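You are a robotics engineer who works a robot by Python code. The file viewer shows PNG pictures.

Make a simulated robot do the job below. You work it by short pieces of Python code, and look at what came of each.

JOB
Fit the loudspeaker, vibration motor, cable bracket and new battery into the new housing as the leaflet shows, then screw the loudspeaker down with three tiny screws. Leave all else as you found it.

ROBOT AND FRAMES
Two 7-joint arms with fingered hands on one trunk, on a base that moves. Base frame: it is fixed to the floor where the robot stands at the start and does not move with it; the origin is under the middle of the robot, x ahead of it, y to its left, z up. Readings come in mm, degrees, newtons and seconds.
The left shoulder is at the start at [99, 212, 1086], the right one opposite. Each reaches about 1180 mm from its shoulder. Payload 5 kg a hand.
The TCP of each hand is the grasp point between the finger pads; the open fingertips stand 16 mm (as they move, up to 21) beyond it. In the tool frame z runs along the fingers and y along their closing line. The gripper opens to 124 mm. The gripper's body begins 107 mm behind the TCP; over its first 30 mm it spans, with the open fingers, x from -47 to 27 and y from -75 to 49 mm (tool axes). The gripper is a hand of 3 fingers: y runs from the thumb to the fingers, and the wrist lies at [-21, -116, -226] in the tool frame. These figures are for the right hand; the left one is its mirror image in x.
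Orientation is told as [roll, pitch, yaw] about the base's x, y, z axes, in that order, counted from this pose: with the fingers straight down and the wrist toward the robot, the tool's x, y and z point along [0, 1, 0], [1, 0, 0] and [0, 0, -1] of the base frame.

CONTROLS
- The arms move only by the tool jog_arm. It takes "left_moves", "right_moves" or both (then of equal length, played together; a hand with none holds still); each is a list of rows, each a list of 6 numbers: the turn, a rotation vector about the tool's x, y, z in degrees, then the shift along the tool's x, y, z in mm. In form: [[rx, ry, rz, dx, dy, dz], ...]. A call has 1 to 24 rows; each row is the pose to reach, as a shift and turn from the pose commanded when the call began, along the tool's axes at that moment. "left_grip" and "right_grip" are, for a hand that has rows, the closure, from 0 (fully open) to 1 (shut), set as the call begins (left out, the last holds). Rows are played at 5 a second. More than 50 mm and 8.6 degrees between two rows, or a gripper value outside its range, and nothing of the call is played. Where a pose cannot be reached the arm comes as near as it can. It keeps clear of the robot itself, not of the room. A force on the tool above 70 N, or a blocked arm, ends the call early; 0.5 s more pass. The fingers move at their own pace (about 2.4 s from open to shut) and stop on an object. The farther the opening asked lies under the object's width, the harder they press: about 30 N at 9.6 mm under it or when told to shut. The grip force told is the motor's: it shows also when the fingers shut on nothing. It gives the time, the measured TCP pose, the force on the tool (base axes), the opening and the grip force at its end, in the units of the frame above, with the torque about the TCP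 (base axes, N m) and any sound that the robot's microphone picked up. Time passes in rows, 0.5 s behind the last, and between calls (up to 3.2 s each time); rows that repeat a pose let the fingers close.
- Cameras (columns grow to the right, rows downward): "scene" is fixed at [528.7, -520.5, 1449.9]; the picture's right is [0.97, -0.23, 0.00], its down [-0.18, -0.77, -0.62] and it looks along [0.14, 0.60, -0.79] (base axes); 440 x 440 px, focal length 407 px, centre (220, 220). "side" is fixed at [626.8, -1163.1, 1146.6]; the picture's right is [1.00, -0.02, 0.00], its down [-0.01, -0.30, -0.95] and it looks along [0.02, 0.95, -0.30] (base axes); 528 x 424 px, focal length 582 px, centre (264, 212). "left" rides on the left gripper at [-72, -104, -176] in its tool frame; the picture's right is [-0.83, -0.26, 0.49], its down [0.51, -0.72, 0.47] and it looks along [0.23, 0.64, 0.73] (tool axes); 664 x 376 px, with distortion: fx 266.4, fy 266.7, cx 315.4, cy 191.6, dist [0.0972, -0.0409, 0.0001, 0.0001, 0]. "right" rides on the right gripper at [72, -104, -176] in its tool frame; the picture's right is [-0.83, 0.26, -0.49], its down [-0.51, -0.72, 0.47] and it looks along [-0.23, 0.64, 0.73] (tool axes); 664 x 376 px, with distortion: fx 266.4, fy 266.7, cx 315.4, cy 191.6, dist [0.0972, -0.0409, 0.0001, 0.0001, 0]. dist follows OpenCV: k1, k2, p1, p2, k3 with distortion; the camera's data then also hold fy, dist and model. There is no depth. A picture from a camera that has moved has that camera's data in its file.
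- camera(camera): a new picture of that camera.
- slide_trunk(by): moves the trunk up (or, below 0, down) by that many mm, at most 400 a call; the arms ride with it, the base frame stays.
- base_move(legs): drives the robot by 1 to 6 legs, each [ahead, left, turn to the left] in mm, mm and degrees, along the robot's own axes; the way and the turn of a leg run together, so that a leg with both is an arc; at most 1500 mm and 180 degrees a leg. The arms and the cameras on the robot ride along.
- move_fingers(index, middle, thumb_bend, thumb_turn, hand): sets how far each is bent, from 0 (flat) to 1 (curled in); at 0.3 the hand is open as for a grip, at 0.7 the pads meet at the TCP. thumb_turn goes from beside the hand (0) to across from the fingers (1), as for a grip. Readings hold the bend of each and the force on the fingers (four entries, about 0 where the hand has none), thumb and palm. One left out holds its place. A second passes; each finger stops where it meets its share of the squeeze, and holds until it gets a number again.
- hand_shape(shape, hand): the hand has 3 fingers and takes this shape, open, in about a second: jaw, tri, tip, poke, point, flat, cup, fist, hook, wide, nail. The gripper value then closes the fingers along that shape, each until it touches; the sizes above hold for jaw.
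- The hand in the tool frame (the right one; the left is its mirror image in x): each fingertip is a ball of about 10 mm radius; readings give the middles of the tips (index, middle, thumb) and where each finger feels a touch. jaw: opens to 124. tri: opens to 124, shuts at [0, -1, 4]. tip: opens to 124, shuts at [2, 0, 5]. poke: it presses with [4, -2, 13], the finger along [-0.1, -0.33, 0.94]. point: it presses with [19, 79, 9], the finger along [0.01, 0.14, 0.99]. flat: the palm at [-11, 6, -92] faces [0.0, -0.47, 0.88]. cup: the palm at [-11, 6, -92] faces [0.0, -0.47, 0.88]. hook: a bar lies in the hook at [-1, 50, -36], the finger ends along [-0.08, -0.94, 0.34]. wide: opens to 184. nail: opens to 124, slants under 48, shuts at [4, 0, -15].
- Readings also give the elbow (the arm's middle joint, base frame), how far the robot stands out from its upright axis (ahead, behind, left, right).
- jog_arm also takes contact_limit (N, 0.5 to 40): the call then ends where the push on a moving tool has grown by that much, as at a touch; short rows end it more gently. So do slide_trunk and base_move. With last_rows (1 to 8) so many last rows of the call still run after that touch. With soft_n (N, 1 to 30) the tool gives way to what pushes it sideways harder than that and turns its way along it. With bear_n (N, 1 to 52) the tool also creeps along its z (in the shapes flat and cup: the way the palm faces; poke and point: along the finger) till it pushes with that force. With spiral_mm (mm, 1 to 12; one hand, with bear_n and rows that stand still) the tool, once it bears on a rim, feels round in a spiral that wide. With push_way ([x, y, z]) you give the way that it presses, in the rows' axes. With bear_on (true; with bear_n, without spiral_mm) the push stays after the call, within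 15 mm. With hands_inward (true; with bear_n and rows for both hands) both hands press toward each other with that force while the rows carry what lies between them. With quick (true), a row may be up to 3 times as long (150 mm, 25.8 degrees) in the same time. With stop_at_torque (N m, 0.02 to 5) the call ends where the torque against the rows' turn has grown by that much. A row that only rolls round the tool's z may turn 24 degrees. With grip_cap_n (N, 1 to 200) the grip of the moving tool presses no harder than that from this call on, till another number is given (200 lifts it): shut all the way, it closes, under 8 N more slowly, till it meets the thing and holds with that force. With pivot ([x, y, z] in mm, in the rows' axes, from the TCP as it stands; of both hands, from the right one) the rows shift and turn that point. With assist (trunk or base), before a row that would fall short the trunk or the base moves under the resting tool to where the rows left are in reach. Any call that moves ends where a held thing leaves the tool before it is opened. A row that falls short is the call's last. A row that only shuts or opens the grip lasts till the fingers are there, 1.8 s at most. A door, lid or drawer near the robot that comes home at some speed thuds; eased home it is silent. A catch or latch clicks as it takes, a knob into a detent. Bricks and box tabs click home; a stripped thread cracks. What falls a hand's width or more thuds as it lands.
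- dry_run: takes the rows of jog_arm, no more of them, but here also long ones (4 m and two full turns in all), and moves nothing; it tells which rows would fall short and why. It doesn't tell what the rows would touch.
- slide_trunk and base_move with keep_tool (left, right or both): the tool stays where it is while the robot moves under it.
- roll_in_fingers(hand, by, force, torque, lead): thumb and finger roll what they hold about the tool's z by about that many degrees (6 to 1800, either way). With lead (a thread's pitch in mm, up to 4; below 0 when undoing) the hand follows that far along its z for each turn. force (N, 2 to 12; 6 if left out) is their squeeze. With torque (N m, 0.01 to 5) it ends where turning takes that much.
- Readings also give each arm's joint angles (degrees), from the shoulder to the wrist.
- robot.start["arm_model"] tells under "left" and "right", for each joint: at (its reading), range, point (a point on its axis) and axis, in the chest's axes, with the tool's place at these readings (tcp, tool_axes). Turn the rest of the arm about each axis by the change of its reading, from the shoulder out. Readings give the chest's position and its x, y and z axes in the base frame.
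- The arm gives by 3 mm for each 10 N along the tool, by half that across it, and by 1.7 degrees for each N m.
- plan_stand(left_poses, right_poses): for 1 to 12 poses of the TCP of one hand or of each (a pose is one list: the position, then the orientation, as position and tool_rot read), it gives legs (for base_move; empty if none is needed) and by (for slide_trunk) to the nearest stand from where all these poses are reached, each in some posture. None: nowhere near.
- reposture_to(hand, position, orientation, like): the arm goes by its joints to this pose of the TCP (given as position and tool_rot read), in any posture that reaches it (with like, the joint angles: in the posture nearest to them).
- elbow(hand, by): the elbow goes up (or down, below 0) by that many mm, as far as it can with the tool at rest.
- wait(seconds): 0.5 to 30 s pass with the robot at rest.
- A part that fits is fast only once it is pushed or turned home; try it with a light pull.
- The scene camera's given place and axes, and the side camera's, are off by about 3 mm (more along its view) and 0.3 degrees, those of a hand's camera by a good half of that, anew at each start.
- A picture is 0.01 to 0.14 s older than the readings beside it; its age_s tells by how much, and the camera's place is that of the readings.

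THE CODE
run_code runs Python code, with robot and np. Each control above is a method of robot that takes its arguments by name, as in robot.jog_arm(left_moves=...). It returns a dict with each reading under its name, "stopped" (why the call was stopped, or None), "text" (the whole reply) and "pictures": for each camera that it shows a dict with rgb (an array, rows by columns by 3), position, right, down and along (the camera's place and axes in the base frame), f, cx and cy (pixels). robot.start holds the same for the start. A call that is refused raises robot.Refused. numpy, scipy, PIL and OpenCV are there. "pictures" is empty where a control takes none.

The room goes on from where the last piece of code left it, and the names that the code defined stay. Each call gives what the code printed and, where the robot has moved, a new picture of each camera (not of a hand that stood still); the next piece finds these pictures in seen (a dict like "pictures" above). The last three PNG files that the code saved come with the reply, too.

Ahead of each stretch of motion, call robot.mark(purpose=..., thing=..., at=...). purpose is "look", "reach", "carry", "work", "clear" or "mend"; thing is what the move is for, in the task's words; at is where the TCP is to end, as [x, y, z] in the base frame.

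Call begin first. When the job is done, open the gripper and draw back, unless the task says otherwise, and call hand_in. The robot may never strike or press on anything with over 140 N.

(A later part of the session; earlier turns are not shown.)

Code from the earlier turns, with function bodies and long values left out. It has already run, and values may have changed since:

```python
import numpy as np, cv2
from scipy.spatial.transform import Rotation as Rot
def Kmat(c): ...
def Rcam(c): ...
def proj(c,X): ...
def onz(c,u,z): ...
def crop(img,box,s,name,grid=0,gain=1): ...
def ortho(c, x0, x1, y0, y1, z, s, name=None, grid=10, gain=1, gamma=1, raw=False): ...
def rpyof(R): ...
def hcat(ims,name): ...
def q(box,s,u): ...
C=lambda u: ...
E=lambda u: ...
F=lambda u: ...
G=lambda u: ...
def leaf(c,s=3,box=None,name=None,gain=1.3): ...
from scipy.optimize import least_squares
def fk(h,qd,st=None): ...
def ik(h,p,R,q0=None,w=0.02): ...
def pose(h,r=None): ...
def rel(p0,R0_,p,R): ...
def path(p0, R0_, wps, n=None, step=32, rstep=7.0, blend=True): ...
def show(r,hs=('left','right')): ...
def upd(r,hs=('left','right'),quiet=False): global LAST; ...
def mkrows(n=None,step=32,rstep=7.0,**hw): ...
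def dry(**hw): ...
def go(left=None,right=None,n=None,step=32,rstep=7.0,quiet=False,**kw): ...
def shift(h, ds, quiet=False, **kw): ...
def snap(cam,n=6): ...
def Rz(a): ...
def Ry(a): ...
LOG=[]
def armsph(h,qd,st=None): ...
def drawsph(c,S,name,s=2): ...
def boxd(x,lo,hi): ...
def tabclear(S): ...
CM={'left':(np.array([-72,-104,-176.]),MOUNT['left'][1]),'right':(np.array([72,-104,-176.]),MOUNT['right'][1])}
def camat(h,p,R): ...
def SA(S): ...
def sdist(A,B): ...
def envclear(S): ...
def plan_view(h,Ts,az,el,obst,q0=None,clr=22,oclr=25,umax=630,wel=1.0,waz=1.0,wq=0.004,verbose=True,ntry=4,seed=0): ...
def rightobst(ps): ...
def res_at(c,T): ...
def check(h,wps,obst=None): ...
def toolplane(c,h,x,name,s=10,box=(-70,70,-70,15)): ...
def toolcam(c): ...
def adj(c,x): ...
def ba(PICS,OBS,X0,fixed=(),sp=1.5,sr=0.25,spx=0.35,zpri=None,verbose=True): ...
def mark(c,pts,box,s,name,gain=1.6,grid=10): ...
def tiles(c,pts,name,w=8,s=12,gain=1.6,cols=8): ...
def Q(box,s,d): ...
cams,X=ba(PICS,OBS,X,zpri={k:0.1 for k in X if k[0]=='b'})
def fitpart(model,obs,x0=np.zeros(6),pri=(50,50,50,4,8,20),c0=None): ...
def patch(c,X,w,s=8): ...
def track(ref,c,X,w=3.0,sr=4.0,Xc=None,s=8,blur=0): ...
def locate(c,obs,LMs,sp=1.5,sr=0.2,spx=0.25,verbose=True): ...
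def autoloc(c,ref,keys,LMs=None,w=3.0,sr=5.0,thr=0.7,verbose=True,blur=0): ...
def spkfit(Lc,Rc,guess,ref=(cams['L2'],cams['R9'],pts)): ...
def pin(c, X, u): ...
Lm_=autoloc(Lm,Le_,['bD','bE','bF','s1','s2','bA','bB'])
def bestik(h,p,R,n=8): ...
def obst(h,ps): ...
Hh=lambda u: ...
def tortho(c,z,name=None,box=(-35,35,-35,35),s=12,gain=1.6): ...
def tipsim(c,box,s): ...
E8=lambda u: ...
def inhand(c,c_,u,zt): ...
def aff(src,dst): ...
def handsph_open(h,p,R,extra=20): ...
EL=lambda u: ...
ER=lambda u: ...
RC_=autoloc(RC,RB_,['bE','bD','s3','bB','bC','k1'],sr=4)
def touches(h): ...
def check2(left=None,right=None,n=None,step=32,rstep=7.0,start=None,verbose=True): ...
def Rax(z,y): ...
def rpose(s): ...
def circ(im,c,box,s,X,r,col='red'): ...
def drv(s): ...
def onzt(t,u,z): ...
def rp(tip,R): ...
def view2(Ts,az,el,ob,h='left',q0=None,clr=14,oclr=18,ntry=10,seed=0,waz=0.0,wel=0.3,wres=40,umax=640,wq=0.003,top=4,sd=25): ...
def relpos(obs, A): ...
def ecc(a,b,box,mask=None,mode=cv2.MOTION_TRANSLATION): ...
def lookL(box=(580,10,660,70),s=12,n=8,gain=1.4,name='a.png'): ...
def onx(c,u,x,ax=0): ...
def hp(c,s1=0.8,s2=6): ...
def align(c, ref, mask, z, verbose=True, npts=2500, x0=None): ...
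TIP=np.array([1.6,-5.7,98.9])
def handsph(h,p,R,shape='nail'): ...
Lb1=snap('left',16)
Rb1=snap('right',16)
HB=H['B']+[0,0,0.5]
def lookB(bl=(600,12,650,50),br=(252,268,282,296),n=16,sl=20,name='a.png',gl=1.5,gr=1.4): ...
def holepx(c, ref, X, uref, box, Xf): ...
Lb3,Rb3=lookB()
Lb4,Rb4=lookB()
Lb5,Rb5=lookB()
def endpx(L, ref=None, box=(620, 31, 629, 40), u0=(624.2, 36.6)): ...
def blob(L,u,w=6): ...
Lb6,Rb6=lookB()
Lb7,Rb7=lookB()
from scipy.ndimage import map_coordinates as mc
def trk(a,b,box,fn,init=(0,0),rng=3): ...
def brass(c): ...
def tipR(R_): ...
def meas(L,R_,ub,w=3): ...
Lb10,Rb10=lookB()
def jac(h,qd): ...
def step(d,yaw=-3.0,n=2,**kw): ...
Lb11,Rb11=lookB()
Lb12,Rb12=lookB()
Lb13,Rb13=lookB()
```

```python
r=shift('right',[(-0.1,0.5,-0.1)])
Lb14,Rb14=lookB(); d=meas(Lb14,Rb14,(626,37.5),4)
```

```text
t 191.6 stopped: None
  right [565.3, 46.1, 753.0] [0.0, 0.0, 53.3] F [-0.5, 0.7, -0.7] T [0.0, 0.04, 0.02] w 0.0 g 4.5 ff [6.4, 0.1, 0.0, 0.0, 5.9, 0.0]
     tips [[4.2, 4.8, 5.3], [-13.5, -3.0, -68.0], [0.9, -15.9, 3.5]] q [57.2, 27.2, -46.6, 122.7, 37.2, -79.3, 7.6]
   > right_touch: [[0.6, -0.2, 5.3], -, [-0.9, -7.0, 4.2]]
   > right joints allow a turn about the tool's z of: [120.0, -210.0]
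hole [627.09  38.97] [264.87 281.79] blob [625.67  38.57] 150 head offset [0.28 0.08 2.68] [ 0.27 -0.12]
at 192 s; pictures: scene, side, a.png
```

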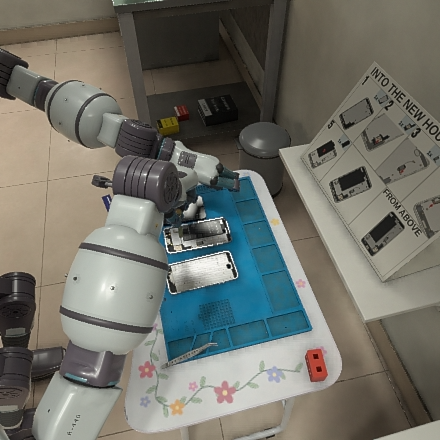

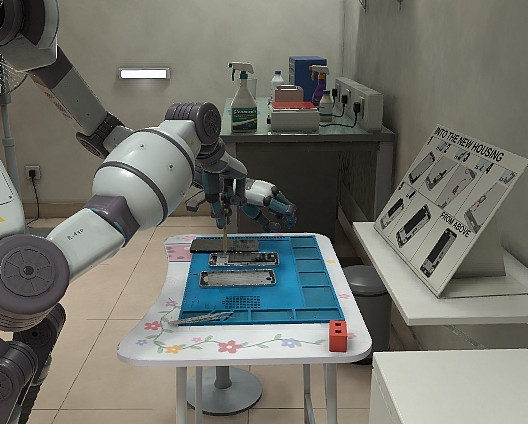

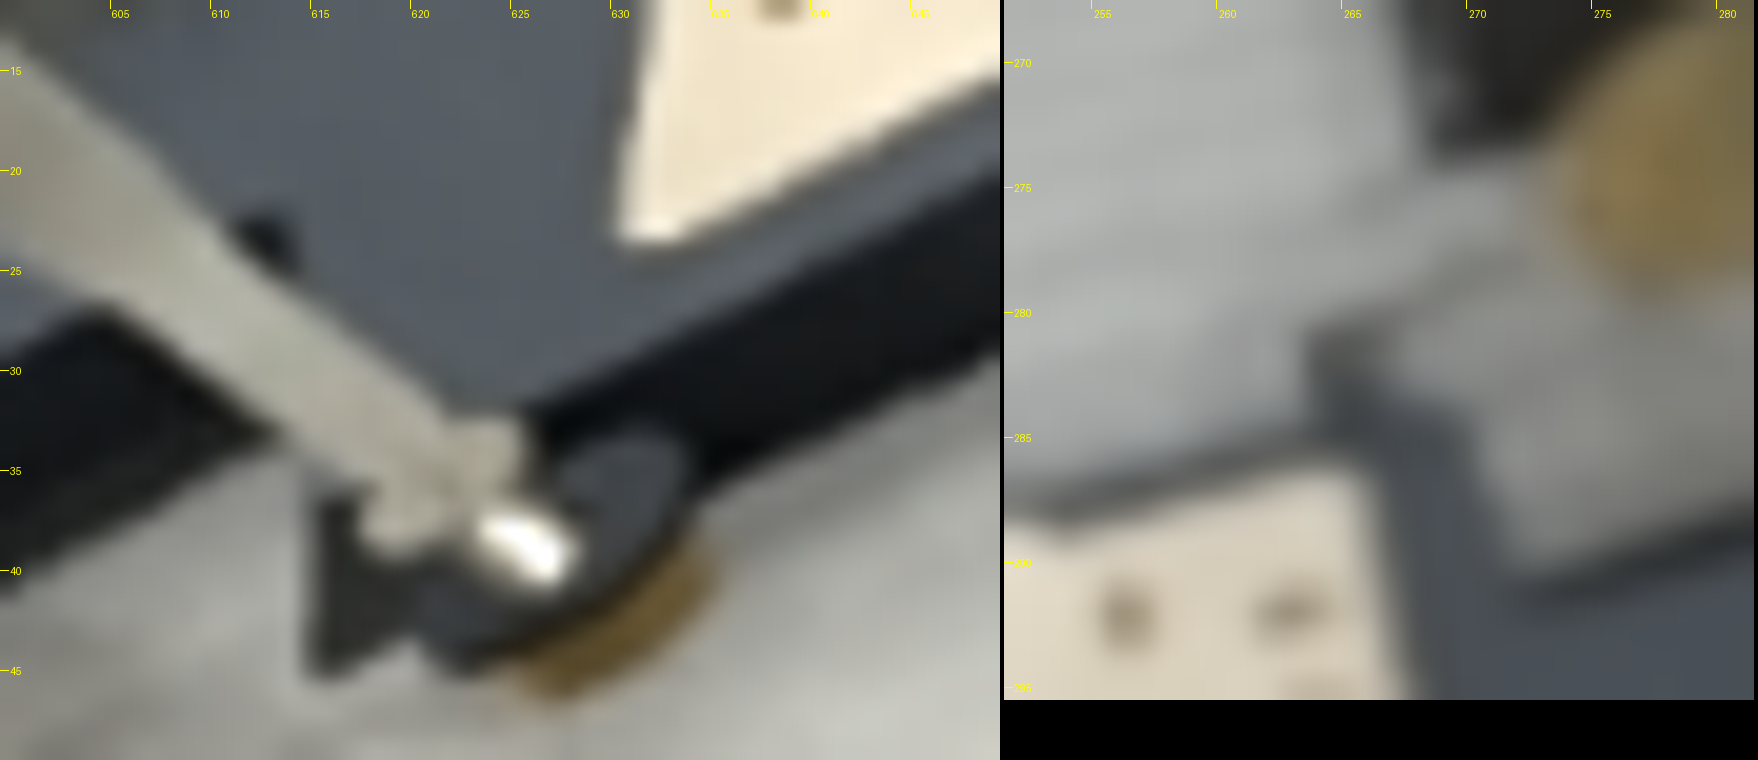

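```python
r=shift('right',[(0,-0.05,-0.4),(0,-0.1,-0.8),(0,-0.1,-1.2),(0,-0.1,-1.6),(0,-0.1,-2.0)],contact_limit=1.5)
Lb15,Rb15=lookB(); d=meas(Lb15,Rb15,(626.5,38.5),3)
```

```text
t 192.9 stopped: stopped in row 4 (right hand): the force on the tool changed by as much as was asked; the commanded pose now lies on the row's line, as far along as the tool got
  right [564.4, 47.3, 753.0] [0.0, 0.0, 53.3] F [-0.6, 0.1, 0.6] T [0.02, 0.0, 0.0] w 0.0 g 4.7 ff [6.3, 0.1, 0.1, 0.0, 6.0, 0.0]
     tips [[4.2, 4.8, 5.3], [-13.5, -3.0, -68.0], [0.9, -15.9, 3.5]] q [57.1, 27.2, -46.7, 122.8, 37.1, -79.3, 7.7]
   > right_touch: [[0.4, -1.4, 5.5], -, [-0.7, -7.0, 4.2]]
   > right joints allow a turn about the tool's z of: [120.0, -210.0]
   > stopped in row 4 (right hand): the force on the tool changed by as much as was asked; the commanded pose now lies on the row's line, as far along as the tool got
hole [627.35  38.88] [265.89 281.73] blob [628.43  37.53] 131 head offset [-0.61  0.31  2.72] [ 0.57 -0.23]
at 193 s; pictures: scene, side, a.png
```

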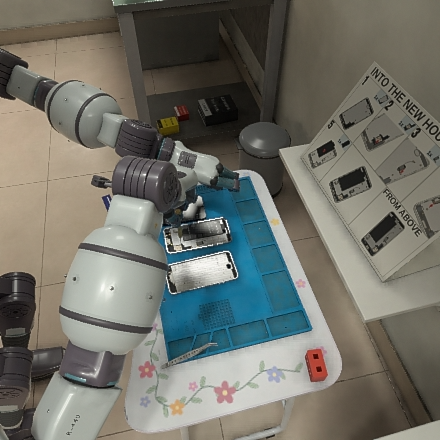

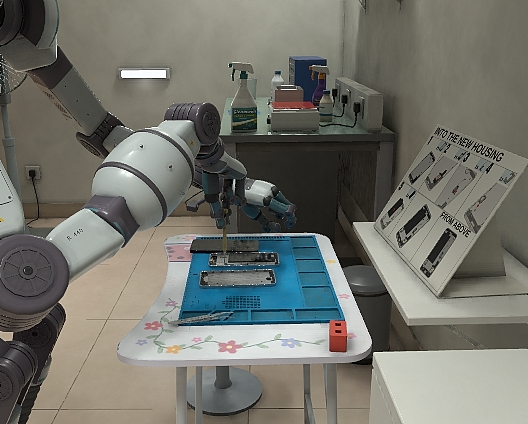

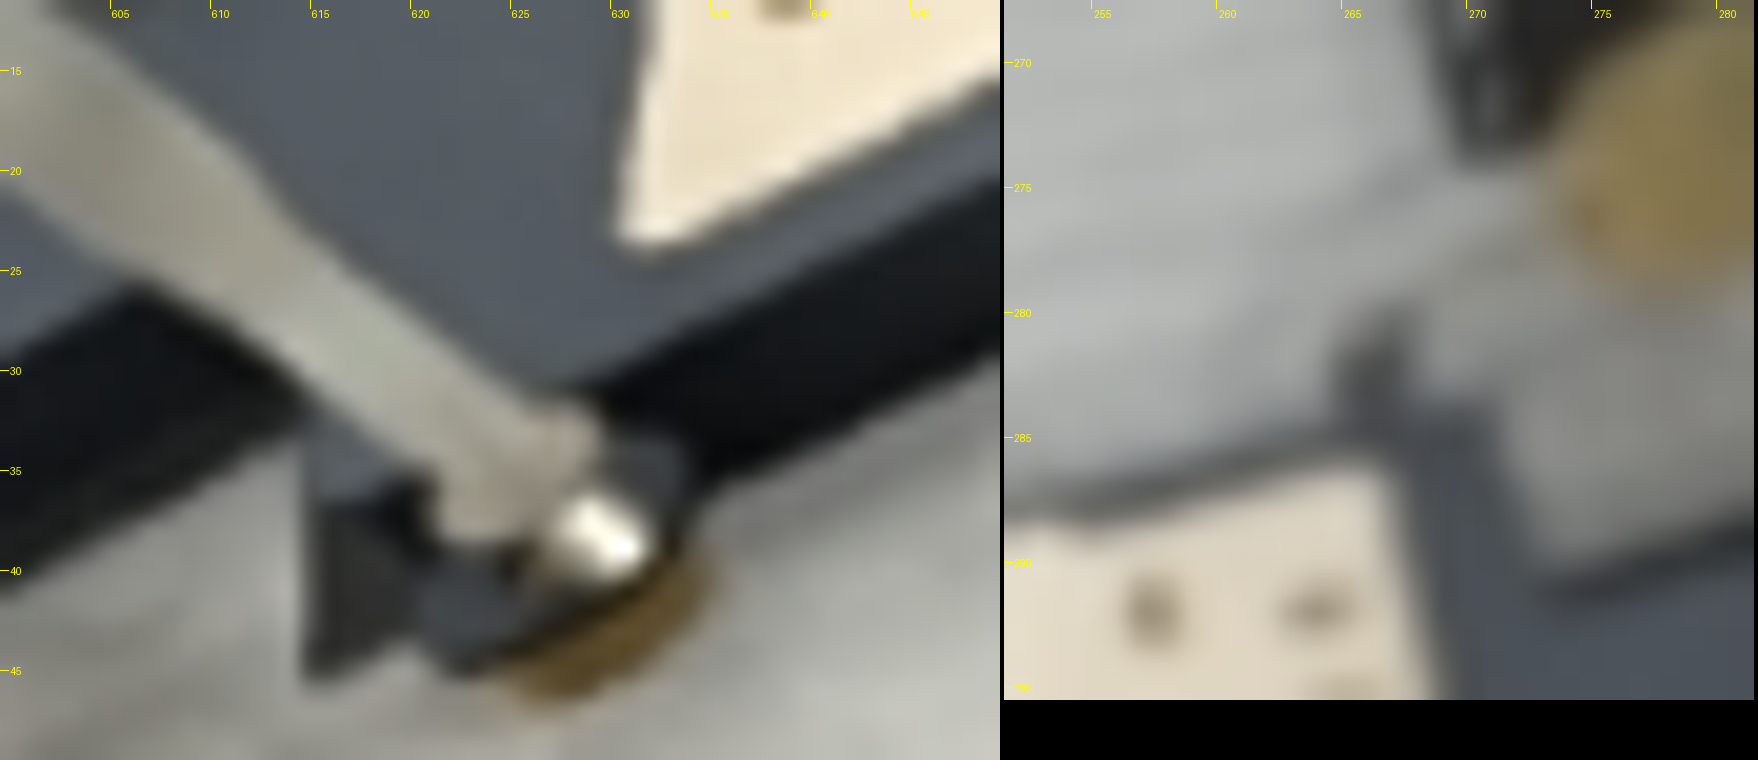

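```python
r=upd(robot.wait(seconds=1.5),('right',))
Lb16,Rb16=lookB(); d=meas(Lb16,Rb16,(628.5,38),4)
print([l['t'] for l in LOG[-16:]])
```

```text
t 194.6 stopped: None
  right [564.4, 47.4, 753.0] [0.0, 0.0, 53.3] F [0.3, -0.6, 1.8] T [0.0, -0.02, 0.0] w 0.0 g 4.3 ff [6.3, 0.1, 0.0, 0.1, 6.1, 0.0]
     tips [[4.2, 4.8, 5.3], [-13.5, -3.0, -68.0], [0.9, -15.9, 3.5]] q [57.1, 27.2, -46.7, 122.8, 37.1, -79.3, 7.7]
   > left_mean force: [-0.17, 0.16, 0.15]
   > right_mean force: [0.11, -0.02, 0.78]
   > right_touch: [[0.6, -1.2, 4.7], -, [-1.3, -7.3, 3.8]]
hole [629.04  38.09] [265.41 281.86] blob [631.04  37.37] 139 head offset [-0.62  0.41  2.35] [ 0.34 -0.15]
[179.7, 181.0, 181.5, 183.1, 185.5, 185.9, 186.5, 187.0, 187.9, 188.5, 189.9, 190.7, 191.3, 191.6, 192.9, 194.6]
at 198 s; pictures: scene, side, a.png
```

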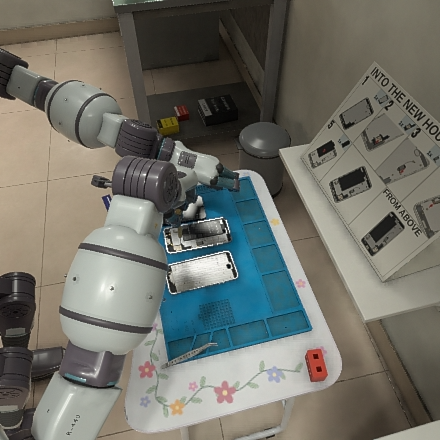

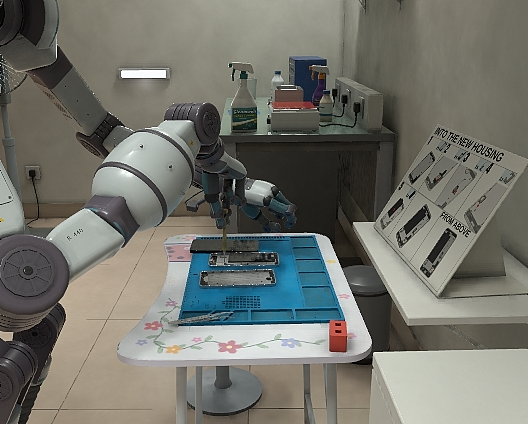

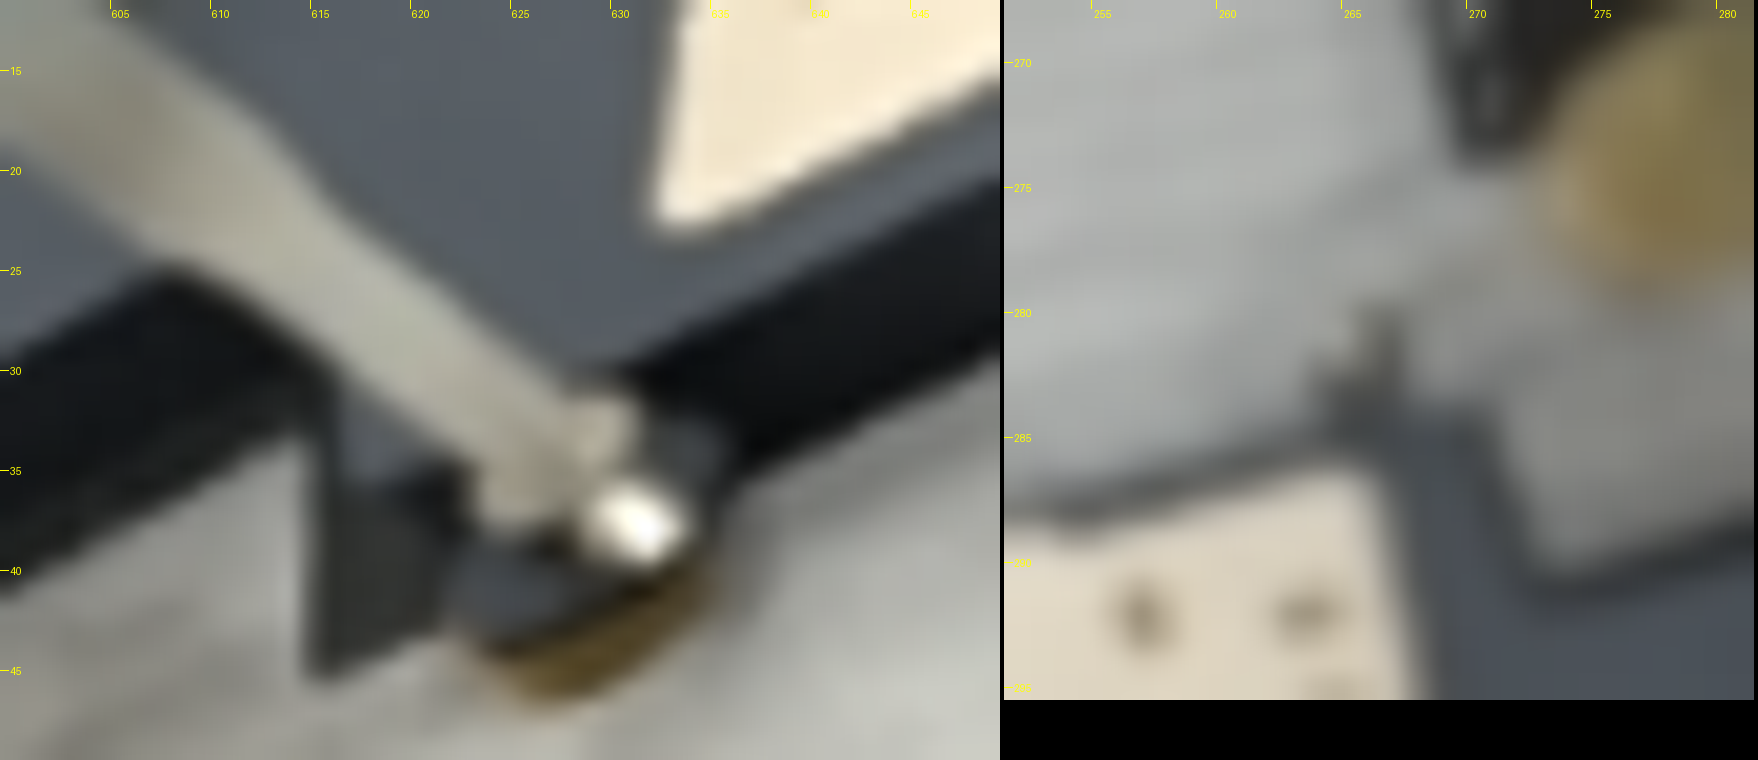

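```python
crop(Rb14['rgb'],(0,0,664,376),2,'a.png',50,1.2)
```

```text
at 198 s; pictures: a.png
```

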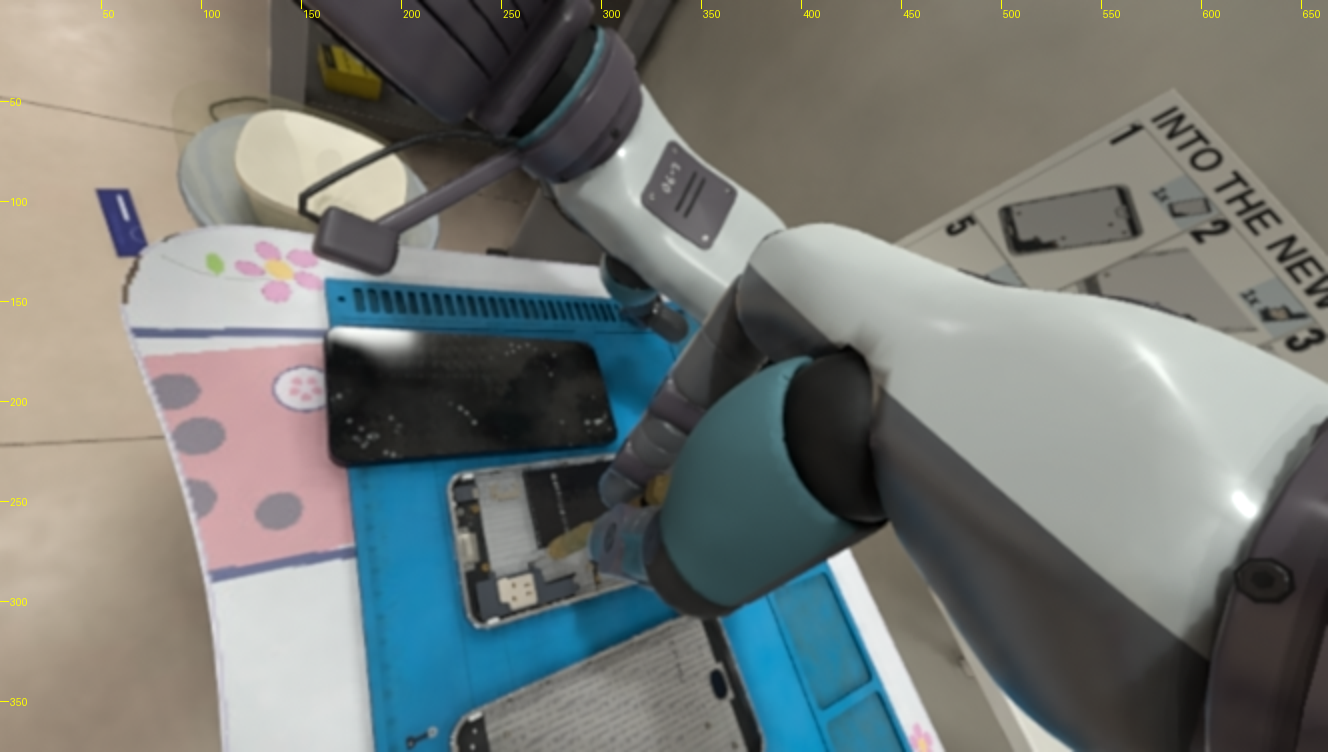

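```python
def gray(c,s=0.8): return cv2.GaussianBlur(np.asarray(c['rgb'],np.float32).mean(2),(0,0),s)
ref=Rb14; G0=gray(ref)
regs=[((75,118,152,290),645),((152,165,175,280),646),((170,140,295,160),650),((170,200,295,232),657),((220,238,265,312),653),((228,335,372,370),655),((195,355,222,372),649),((392,290,440,370),650),((45,90,72,128),0),((470,70,655,135),'L'),((155,20,190,48),150)]
PT=[]
for (x0,y0,x1,y1),z in regs:
    m=np.zeros(G0.shape,np.uint8); m[y0:y1,x0:x1]=1
    if z=='L':
        m[110:,:470]=0; m[:95,:545]=0; m[:115,:495]=0
    pts=cv2.goodFeaturesToTrack(G0,14,0.08,8,mask=m,blockSize=7)
    for u in pts[:,0]:
        g=np.stack(np.meshgrid(np.arange(-5,6),np.arange(-5,6)),-1).reshape(-1,2)+u.round()
        if g[:,0].max()>662 or g[:,1].max()>374: continue
        X=np.array([onz(ref,v,z) if z!='L' else onx(ref,v,1000) for v in g]); t=G0[g[:,1].astype(int),g[:,0].astype(int)]
        PT.append((X,(t-t.mean())/t.std()))
print(len(PT))
def loc6(c):
    B_=gray(c); d=c
    for it,rng in enumerate((4,1)):
        obs=[];Xs=[]
        for X,t in PT:
            U=proj(d,X)
            if U[:,0].min()<2 or U[:,0].max()>661 or U[:,1].min()<2 or U[:,1].max()>373: continue
            def f(x):
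                v=mc(B_,[U[:,1]+x[1],U[:,0]+x[0]],order=1,mode='nearest'); return (v-v.mean())/(v.std()+1e-6)-t
            b=min((np.sum(f((i,j))**2),i,j) for i in range(-rng,rng+1) for j in range(-rng,rng+1))
            s=least_squares(f,np.array(b[1:])+0.03,max_nfev=12)
            if np.mean(s.fun**2)<0.12: obs.append(U[60]+s.x); Xs.append(X[60])
        obs=np.array(obs); Xs=np.array(Xs)
        s=least_squares(lambda x:((proj(adj(c,x),Xs)-obs)/0.1).ravel(),np.zeros(6),loss='soft_l1'); d=adj(c,s.x)
    Rt=Rcam(d).T@CM['right'][1]; pt=d['position']-Rt@CM['right'][0]
    return pt,Rt,len(obs),float(np.median(np.abs(s.fun))*0.1)
PZ={}
for i in range(2,17):
    c=globals()['Rb%d'%i]; PZ[i]=loc6(c)
for i in range(3,17):
    p0,R0_,_,_=PZ[i-1]; p1,R1_t,n_,e=PZ[i]; dt=(p1+R1_t@TIP)-(p0+R0_@TIP); w=np.degrees(Rot.from_matrix(R1_t@R0_.T).as_rotvec())
    print(i,n_,round(e,3),'dtip',dt.round(2),'drot',w.round(3))
```

```text
86
3 74 0.186 dtip [-0.63  0.85  0.64] drot [-0.04 -0.1   0.  ]
4 74 0.163 dtip [-0.26  0.45 -1.91] drot [-0.05 -0.03 -0.01]
5 73 0.162 dtip [ 1.05 -1.37 -0.15] drot [0.05 0.02 0.02]
6 73 0.172 dtip [ 0.15  1.11 -0.18] drot [0.05 0.   0.01]
7 73 0.163 dtip [-0.   -0.02  0.04] drot [-0.   -0.01 -0.01]
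8 73 0.19 dtip [ 0.01 -0.1   0.93] drot [-0.02  0.    0.  ]
9 74 0.17 dtip [-0.16  0.34  0.12] drot [-0.04 -0.01 -0.03]
10 74 0.165 dtip [-0.71  0.85 -0.8 ] drot [0.01 0.   0.02]
11 75 0.106 dtip [0.19 0.18 1.35] drot [ 0.11  0.09 -3.46]
12 86 0.047 dtip [ 0.52 -2.15 -0.7 ] drot [ 0.04  0.15 -3.6 ]
13 86 0.041 dtip [-0.2   0.84  0.13] drot [-0.04 -0.09 -0.09]
14 85 0.003 dtip [ 0.15  0.72 -0.22] drot [ 0. -0.  0.]
15 85 0.037 dtip [-1.08  0.23 -0.37] drot [ 0.   -0.01  0.  ]
16 85 0.043 dtip [-0.    0.02  0.02] drot [-0.01  0.01 -0.  ]
at 198 s; pictures: none, as the robot has not moved
```

```python
for nm,box in (('plate',(630,8,655,26)),('tail',(560,52,585,64)),('lugC',(560,38,580,53)),('batt',(590,58,612,76)),('motor',(534,56,552,78)),('brkt',(600,105,660,130))):
    print(nm,[ecc(Lb3,c,box)[0].tolist() for c in (Lb5,Lb10,Lb14,Lb15,Lb16)])
hcat([crop(c['rgb'],(545,5,664,70),7,None,10,1.6) for c in (Lb3,Lb16)],'a.png')
```

```text
plate [[0.21, 0.21], [0.51, 0.18], [0.85, -0.11], [0.9, -0.03], [2.59, -0.86]]
tail [[0.26, 0.08], [0.24, 0.24], [0.45, -0.02], [0.3, 0.21], [0.41, 0.17]]
lugC [[0.26, -0.03], [0.46, 0.11], [0.71, -0.12], [0.57, 0.03], [0.98, -0.25]]
batt [[0.29, 0.27], [0.18, 0.54], [0.4, 0.28], [0.1, 0.6], [0.25, 0.55]]
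motor [[0.1, 0.28], [0.11, 0.4], [0.13, 0.23], [0.05, 0.45], [0.08, 0.53]]
brkt [[0.32, 0.81], [-0.31, 1.14], [0.04, 0.85], [-0.31, 1.19], [-0.21, 1.17]]
at 198 s; pictures: a.png
```

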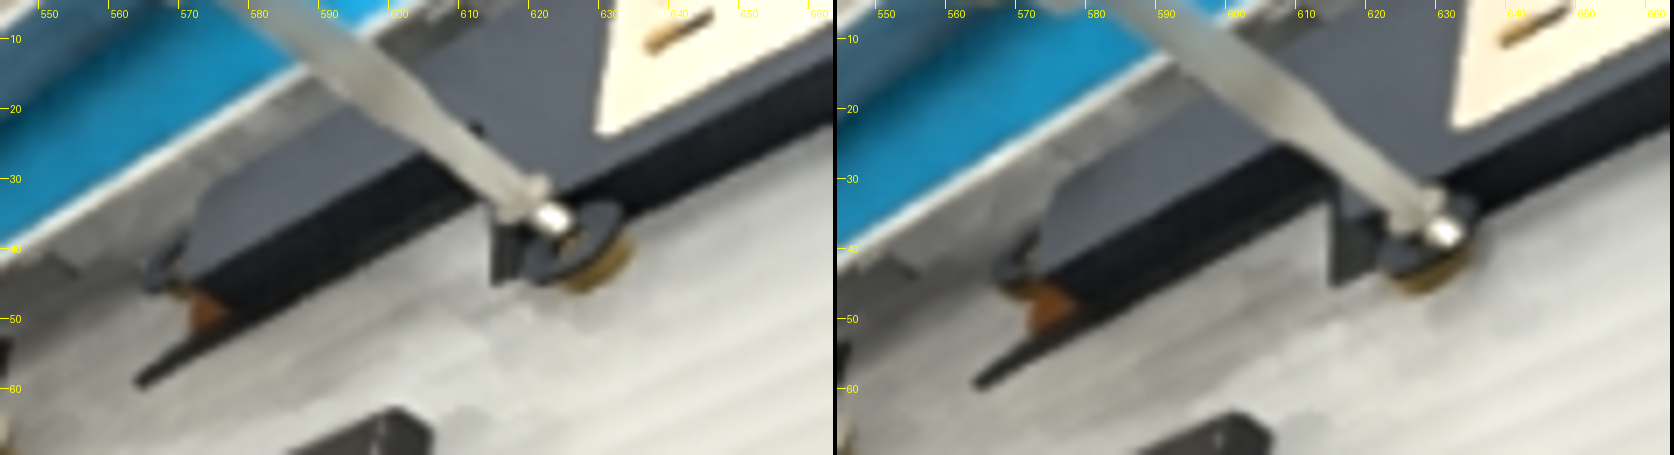

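```python
robot.mark(purpose='mend',thing='loudspeaker',at=[565.3,47,753])
r=shift('right',[(0.45,0,0),(0.9,0,0),(0.9,0,0),(0.9,0,0)])
def spk(L):
    a=ecc(Lb3,L,(630,8,655,26))[0]; b=(ecc(Lb3,L,(590,58,612,76))[0]+ecc(Lb3,L,(560,52,585,64))[0])/2
    return np.linalg.solve(np.array([[-3.26,-0.4],[1.61,2.09]]),a-b)
Lb17,Rb17=lookB(); d=meas(Lb17,Rb17,(628.5,38),4); print('speaker',spk(Lb16),spk(Lb17))
```

```text
t 199.2 stopped: None
  right [565.4, 46.0, 754.2] [0.0, 0.0, 53.3] F [-0.7, 0.6, 0.4] T [0.02, 0.01, 0.01] w 0.0 g 4.7 ff [6.3, 0.0, 0.1, 0.0, 6.0, 0.0]
     tips [[4.2, 4.8, 5.3], [-13.5, -3.0, -68.0], [0.9, -15.9, 3.5]] q [57.2, 27.2, -46.6, 122.7, 37.2, -79.3, 7.6]
   > left_mean force: [0.09, -0.16, 0.4]
   > right_mean force: [0.15, -0.44, -0.24]
   > right_touch: [[0.5, -1.0, 5.6], -, [-1.0, -6.7, 4.2]]
   > right joints allow a turn about the tool's z of: [120.0, -210.0]
hole [629.4   37.96] [264.4  281.86] blob [631.25  37.19] 143 head offset [-0.54  0.6   2.59] [-0.27  0.05]
speaker [-0.69 -0.05] [-0.77 -0.06]
at 199 s; pictures: scene, side, a.png
```

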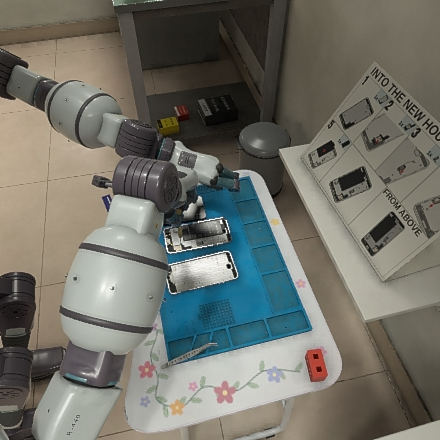

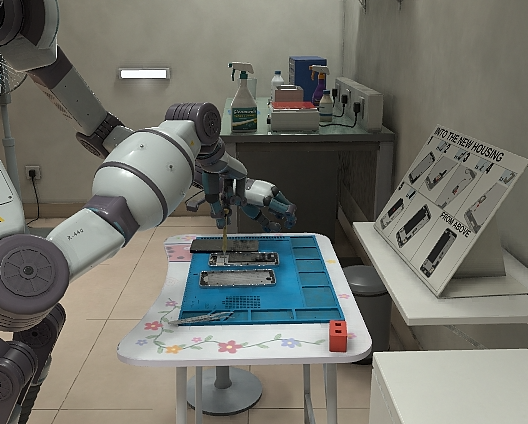

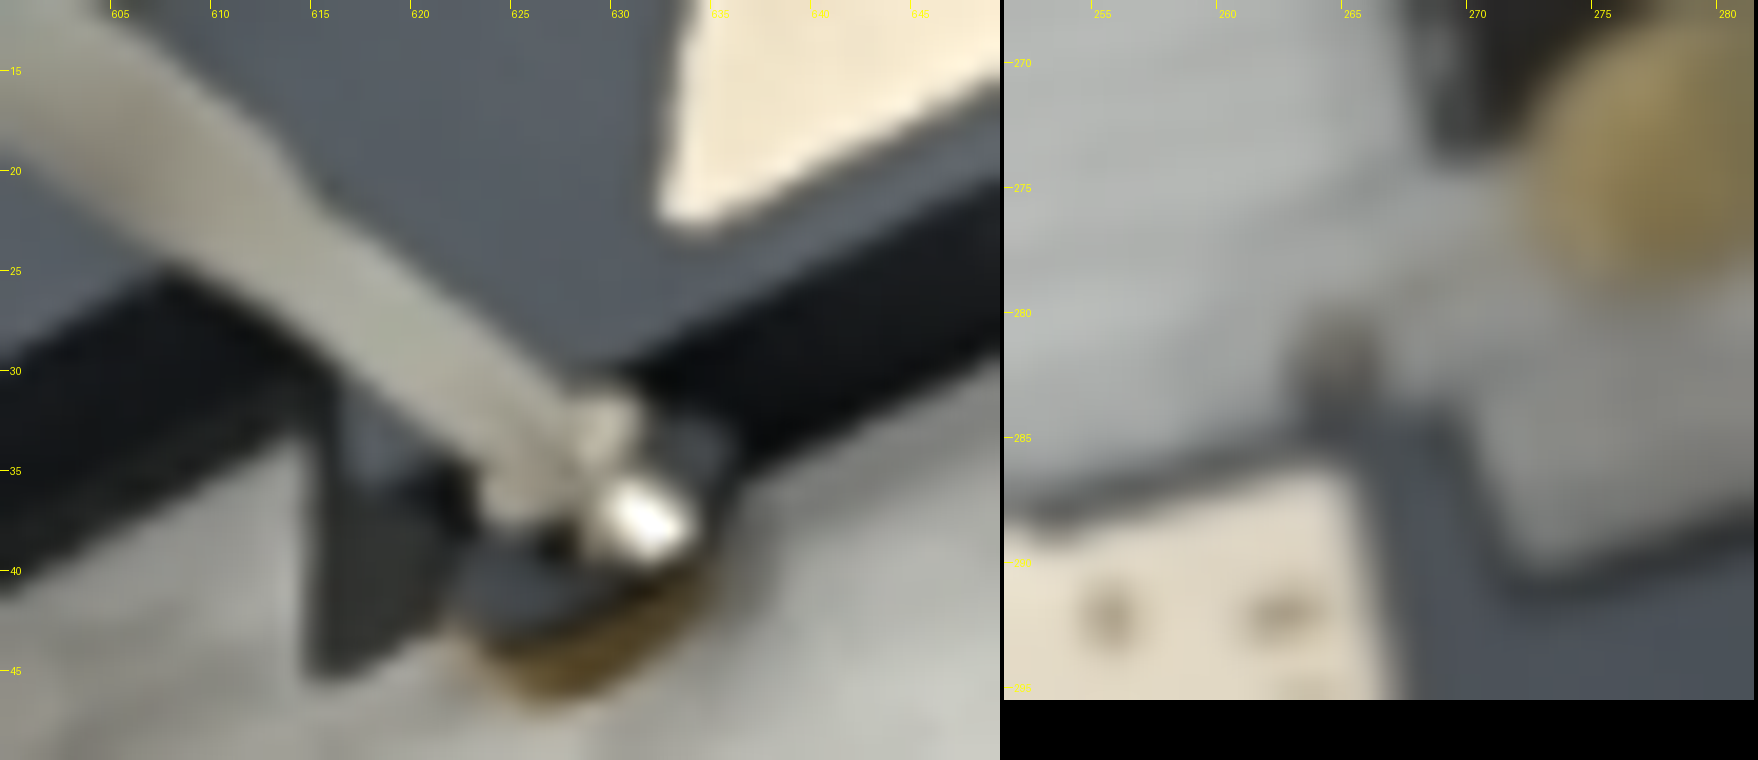

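```python
for i in range(8,18): print(i,tipR(globals()['Rb%d'%i]).round(2),end='; ')
print()
for L,R_,uh in ((Lb4,Rb4,(622.3,35.9)),(Lb5,Rb5,(622.7,32.3)),(Lb6,Rb6,(622.3,35.8)),(Lb7,Rb7,(622.3,35.9)),(Lb10,Rb10,(624.3,35.4)),(Lb14,Rb14,(621.5,35.7)),(Lb15,Rb15,(625.3,35.0)),(Lb16,Rb16,(627.3,34.3))):
    uL,eL=holepx(L,Lb1,HB,(627.1,35.5),(624,10,645,30),653.7); uR,eR=holepx(R_,Rb1,HB,(262.9,286.5),(242,289,268,310),653.7)
    print(relpos([(L,uL,uh),(R_,uR,tipR(R_))],HB))
ims=[crop(c['rgb'],(612,26,640,50),14,None,0,1.6) for c in (Lb4,Lb6,Lb14,Lb15)]
hcat(ims,'a.png')
```

```text
8 [266.39 280.75]; 9 [266.47 280.78]; 10 [266.2  280.71]; 11 [266.04 280.84]; 12 [266.22 280.95]; 13 [266.05 281.07]; 14 [265.96 281.08]; 15 [266.1  281.01]; 16 [265.52 281.1 ]; 17 [264.74 280.78]; 
(array([-0.26,  0.23,  2.51]), [array([ 0.14, -0.03]), array([ 0.02, -0.02])])
(array([ 0.08, -1.54,  2.44]), [array([-0.26,  0.06]), array([-0.04,  0.02])])
(array([ 0.09, -0.  ,  2.45]), [array([-0.34,  0.12]), array([-0.09,  0.02])])
(array([0.11, 0.06, 2.42]), [array([-0.43,  0.16]), array([-0.15,  0.03])])
(array([-0.69,  0.65,  2.6 ]), [array([-0.35,  0.09]), array([-0.09,  0.05])])
(array([0.24, 0.07, 2.57]), [array([-0.04, -0.02]), array([0.02, 0.01])])
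(array([-0.65,  0.32,  2.3 ]), [array([-0.21,  0.03]), array([-0.03,  0.03])])
(array([-0.72,  0.39,  2.25]), [array([-0.19,  0.02]), array([-0.03,  0.03])])
at 199 s; pictures: a.png
```

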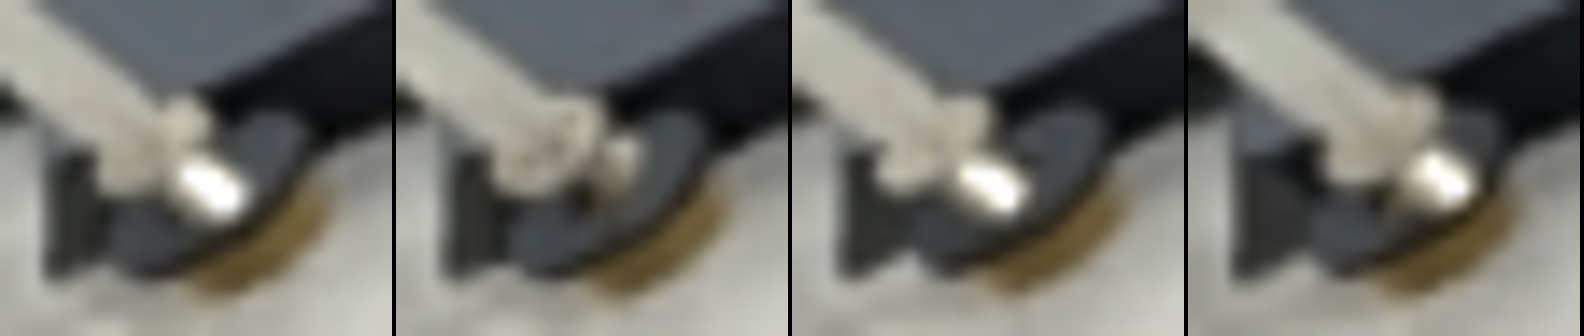

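```python
r=shift('right',[(0.3,0,0),(0.6,0,0)]+[(0.6,0,0)]*4,bear_n=1)
Lb18,Rb18=lookB(); d=meas(Lb18,Rb18,(630,38),4); print('speaker',spk(Lb18),tipR(Rb18))
```

```text
t 200.6 stopped: None
  right [566.3, 47.4, 752.8] [0.0, 0.0, 53.3] F [0.0, 0.1, 1.8] T [0.0, 0.0, 0.02] w 0.0 g 4.4 ff [6.2, 0.0, 0.0, 0.0, 6.1, 0.1]
     tips [[4.2, 4.8, 5.3], [-13.5, -3.0, -68.0], [0.9, -15.9, 3.5]] q [57.3, 27.1, -46.7, 122.5, 37.2, -79.2, 7.6]
   > left_mean force: [0.0, 0.16, 0.06]
   > right_mean force: [0.22, -0.41, 0.45]
   > right_touch: [[0.4, -1.4, 5.5], -, [-1.8, -6.8, 4.6]]
   > right joints allow a turn about the tool's z of: [120.0, -210.0]
hole [629.31  38.04] [263.63 282.8 ] blob [631.66  37.42] 140 head offset [-0.52  0.71  2.55] [-0.83  0.25]
speaker [-0.73 -0.08] [264.09 281.54]
at 201 s; pictures: scene, side, a.png
```

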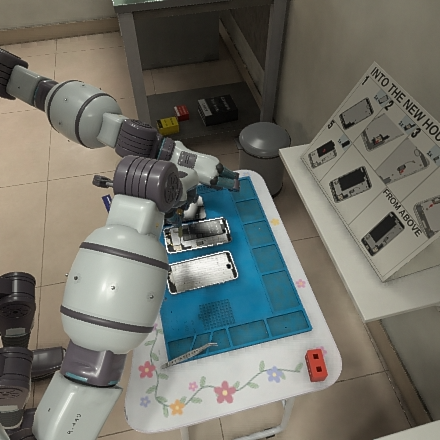

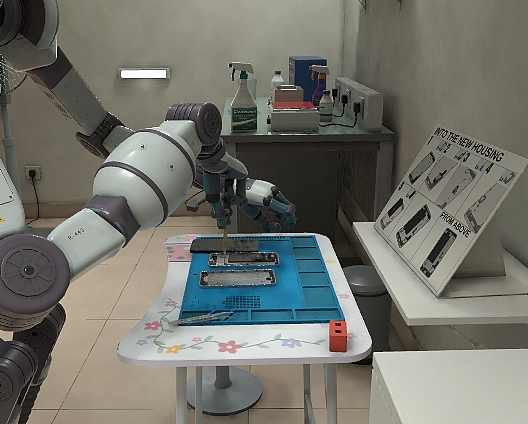

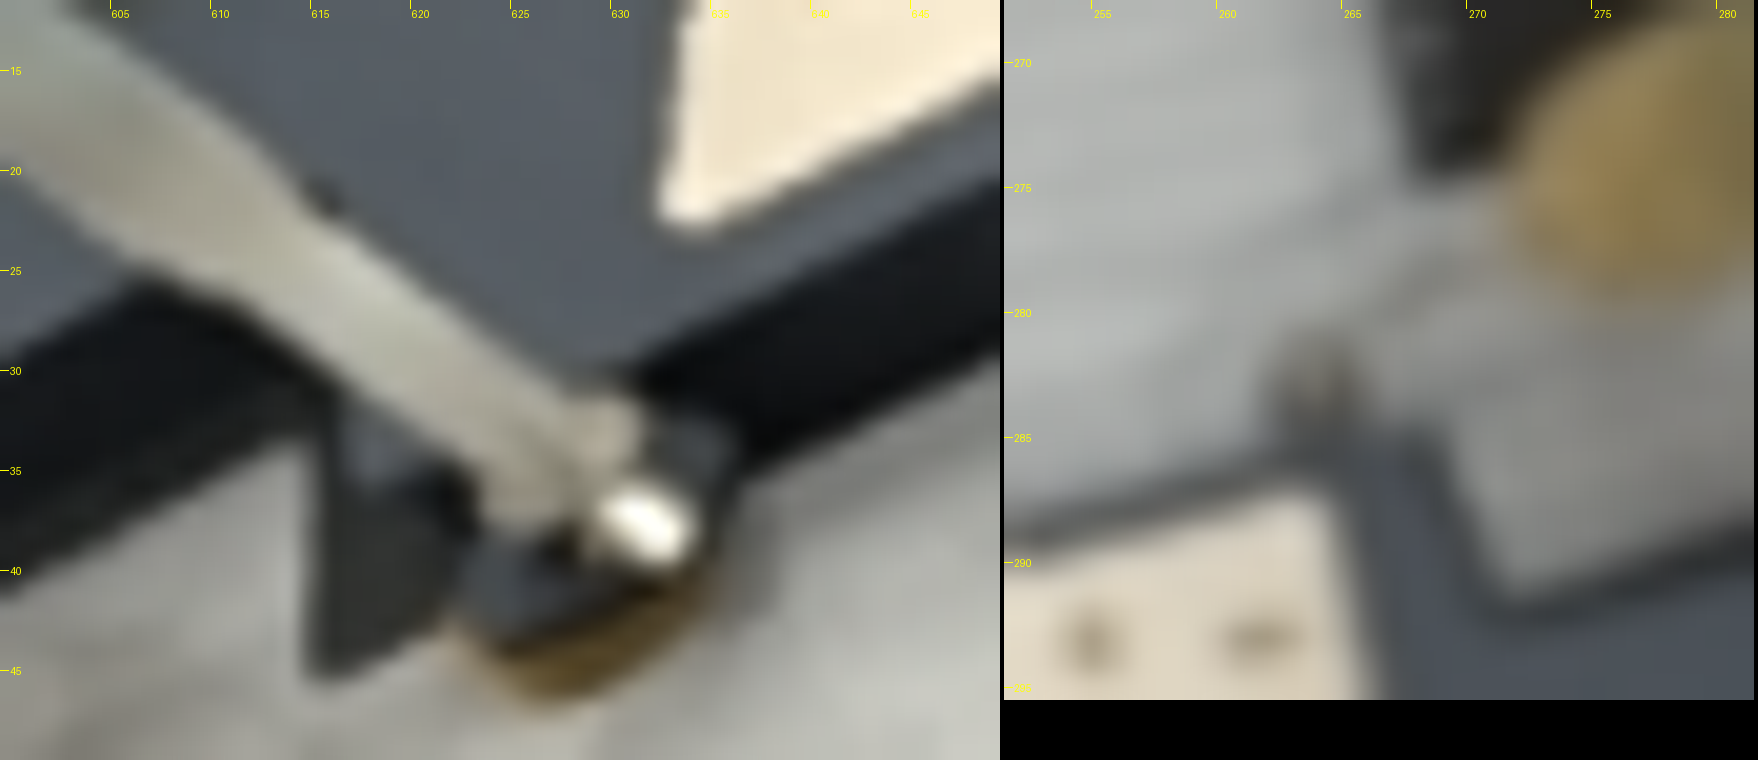

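```python
cand=[]
for k,v in list(globals().items()):
    if isinstance(v,dict) and 'rgb' in v and 'dist' in v and 'st' in v:
        X=np.array([534,35,652.]); u=proj(v,X)
        if 10<u[0]<655 and 10<u[1]<366:
            d=v['position']-X; cand.append((round(res_at(v,X),2),k,v['st']['t'],round(np.degrees(np.arctan2(d[1],d[0]))),round(np.degrees(np.arcsin(d[2]/np.linalg.norm(d))))))
print(sorted(cand)[:40])
```

```text
[(np.float64(0.21), 'L1', 9.9, 144, 56), (np.float64(0.31), 'L2', 26.6, 140, 50), (np.float64(0.31), 'La', 27.5, 140, 50), (np.float64(0.31), 'La_', 27.5, 140, 50), (np.float64(0.31), 'Lb', 29.5, 140, 50), (np.float64(0.31), 'Lb_', 29.5, 140, 50), (np.float64(0.31), 'Lc', 31.3, 140, 50), (np.float64(0.31), 'Le', 36.3, 139, 50), (np.float64(0.31), 'Le_', 36.3, 140, 50), (np.float64(0.31), 'Lj', 51.6, 139, 50), (np.float64(0.31), 'Lj_', 51.6, 140, 50), (np.float64(0.31), 'Lk', 53.7, 140, 50), (np.float64(0.31), 'Lk2', 54.3, 140, 50), (np.float64(0.31), 'Lk_', 53.7, 140, 50), (np.float64(0.31), 'Ll', 56.2, 140, 50), (np.float64(0.31), 'Ll_', 56.2, 140, 50), (np.float64(0.31), 'Lm', 58.6, 140, 50), (np.float64(0.32), 'Lc_', 31.3, 140, 50), (np.float64(0.32), 'Ld', 34.4, 140, 50), (np.float64(0.32), 'Ld_', 34.4, 140, 50), (np.float64(0.32), 'Lm_', 58.6, 140, 50), (np.float64(0.32), 'Lp', 53.7, 140, 50), (np.float64(0.58), 'Lh6', 157.1, 151, 60), (np.float64(0.6), 'RC_', 108.9, -73, 66), (np.float64(0.6), 'RD_', 110.8, -74, 66), (np.float64(0.61), 'RC', 108.9, -74, 66), (np.float64(0.61), 'RD', 110.8, -74, 66), (np.float64(0.62), 'RB_', 106.1, -73, 68), (np.float64(0.63), 'RB', 106.1, -73, 67), (np.float64(0.68), 'RE', 115.1, -78, 75), (np.float64(0.68), 'RE_', 115.1, -77, 76), (np.float64(0.68), 'Rj_', 51.6, -95, 62), (np.float64(0.69), 'Rj', 51.6, -95, 61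), (np.float64(0.69), 'Rk', 53.7, -93, 60), (np.float64(0.69), 'Rp', 53.7, -93, 60), (np.float64(0.77), 'R9', 26.6, -120, 59), (np.float64(0.77), 'Rb', 29.5, -115, 58), (np.float64(0.77), 'Rb_', 29.5, -115, 59), (np.float64(0.79), 'Ra', 27.5, -113, 59), (np.float64(0.79), 'Ra_', 27.5, -114, 59)]
at 201 s; pictures: none, as the robot has not moved
```

```python
ims=[ortho(c,525,592,20,56,652,11,None,5,1.8) for c in (cams['L1'],Lm_,RC_)]
hcat(ims,'a.png')
u=proj(cams['L1'],np.array([545,38,652.])); print(u)
crop(cams['L1']['rgb'],(max(0,int(u[0])-110),max(0,int(u[1])-70),min(664,int(u[0])+70),int(u[1])+70),7,'b.png',10,1.7)
```

```text
[582.07  79.85]
at 201 s; pictures: a.png, b.png
```

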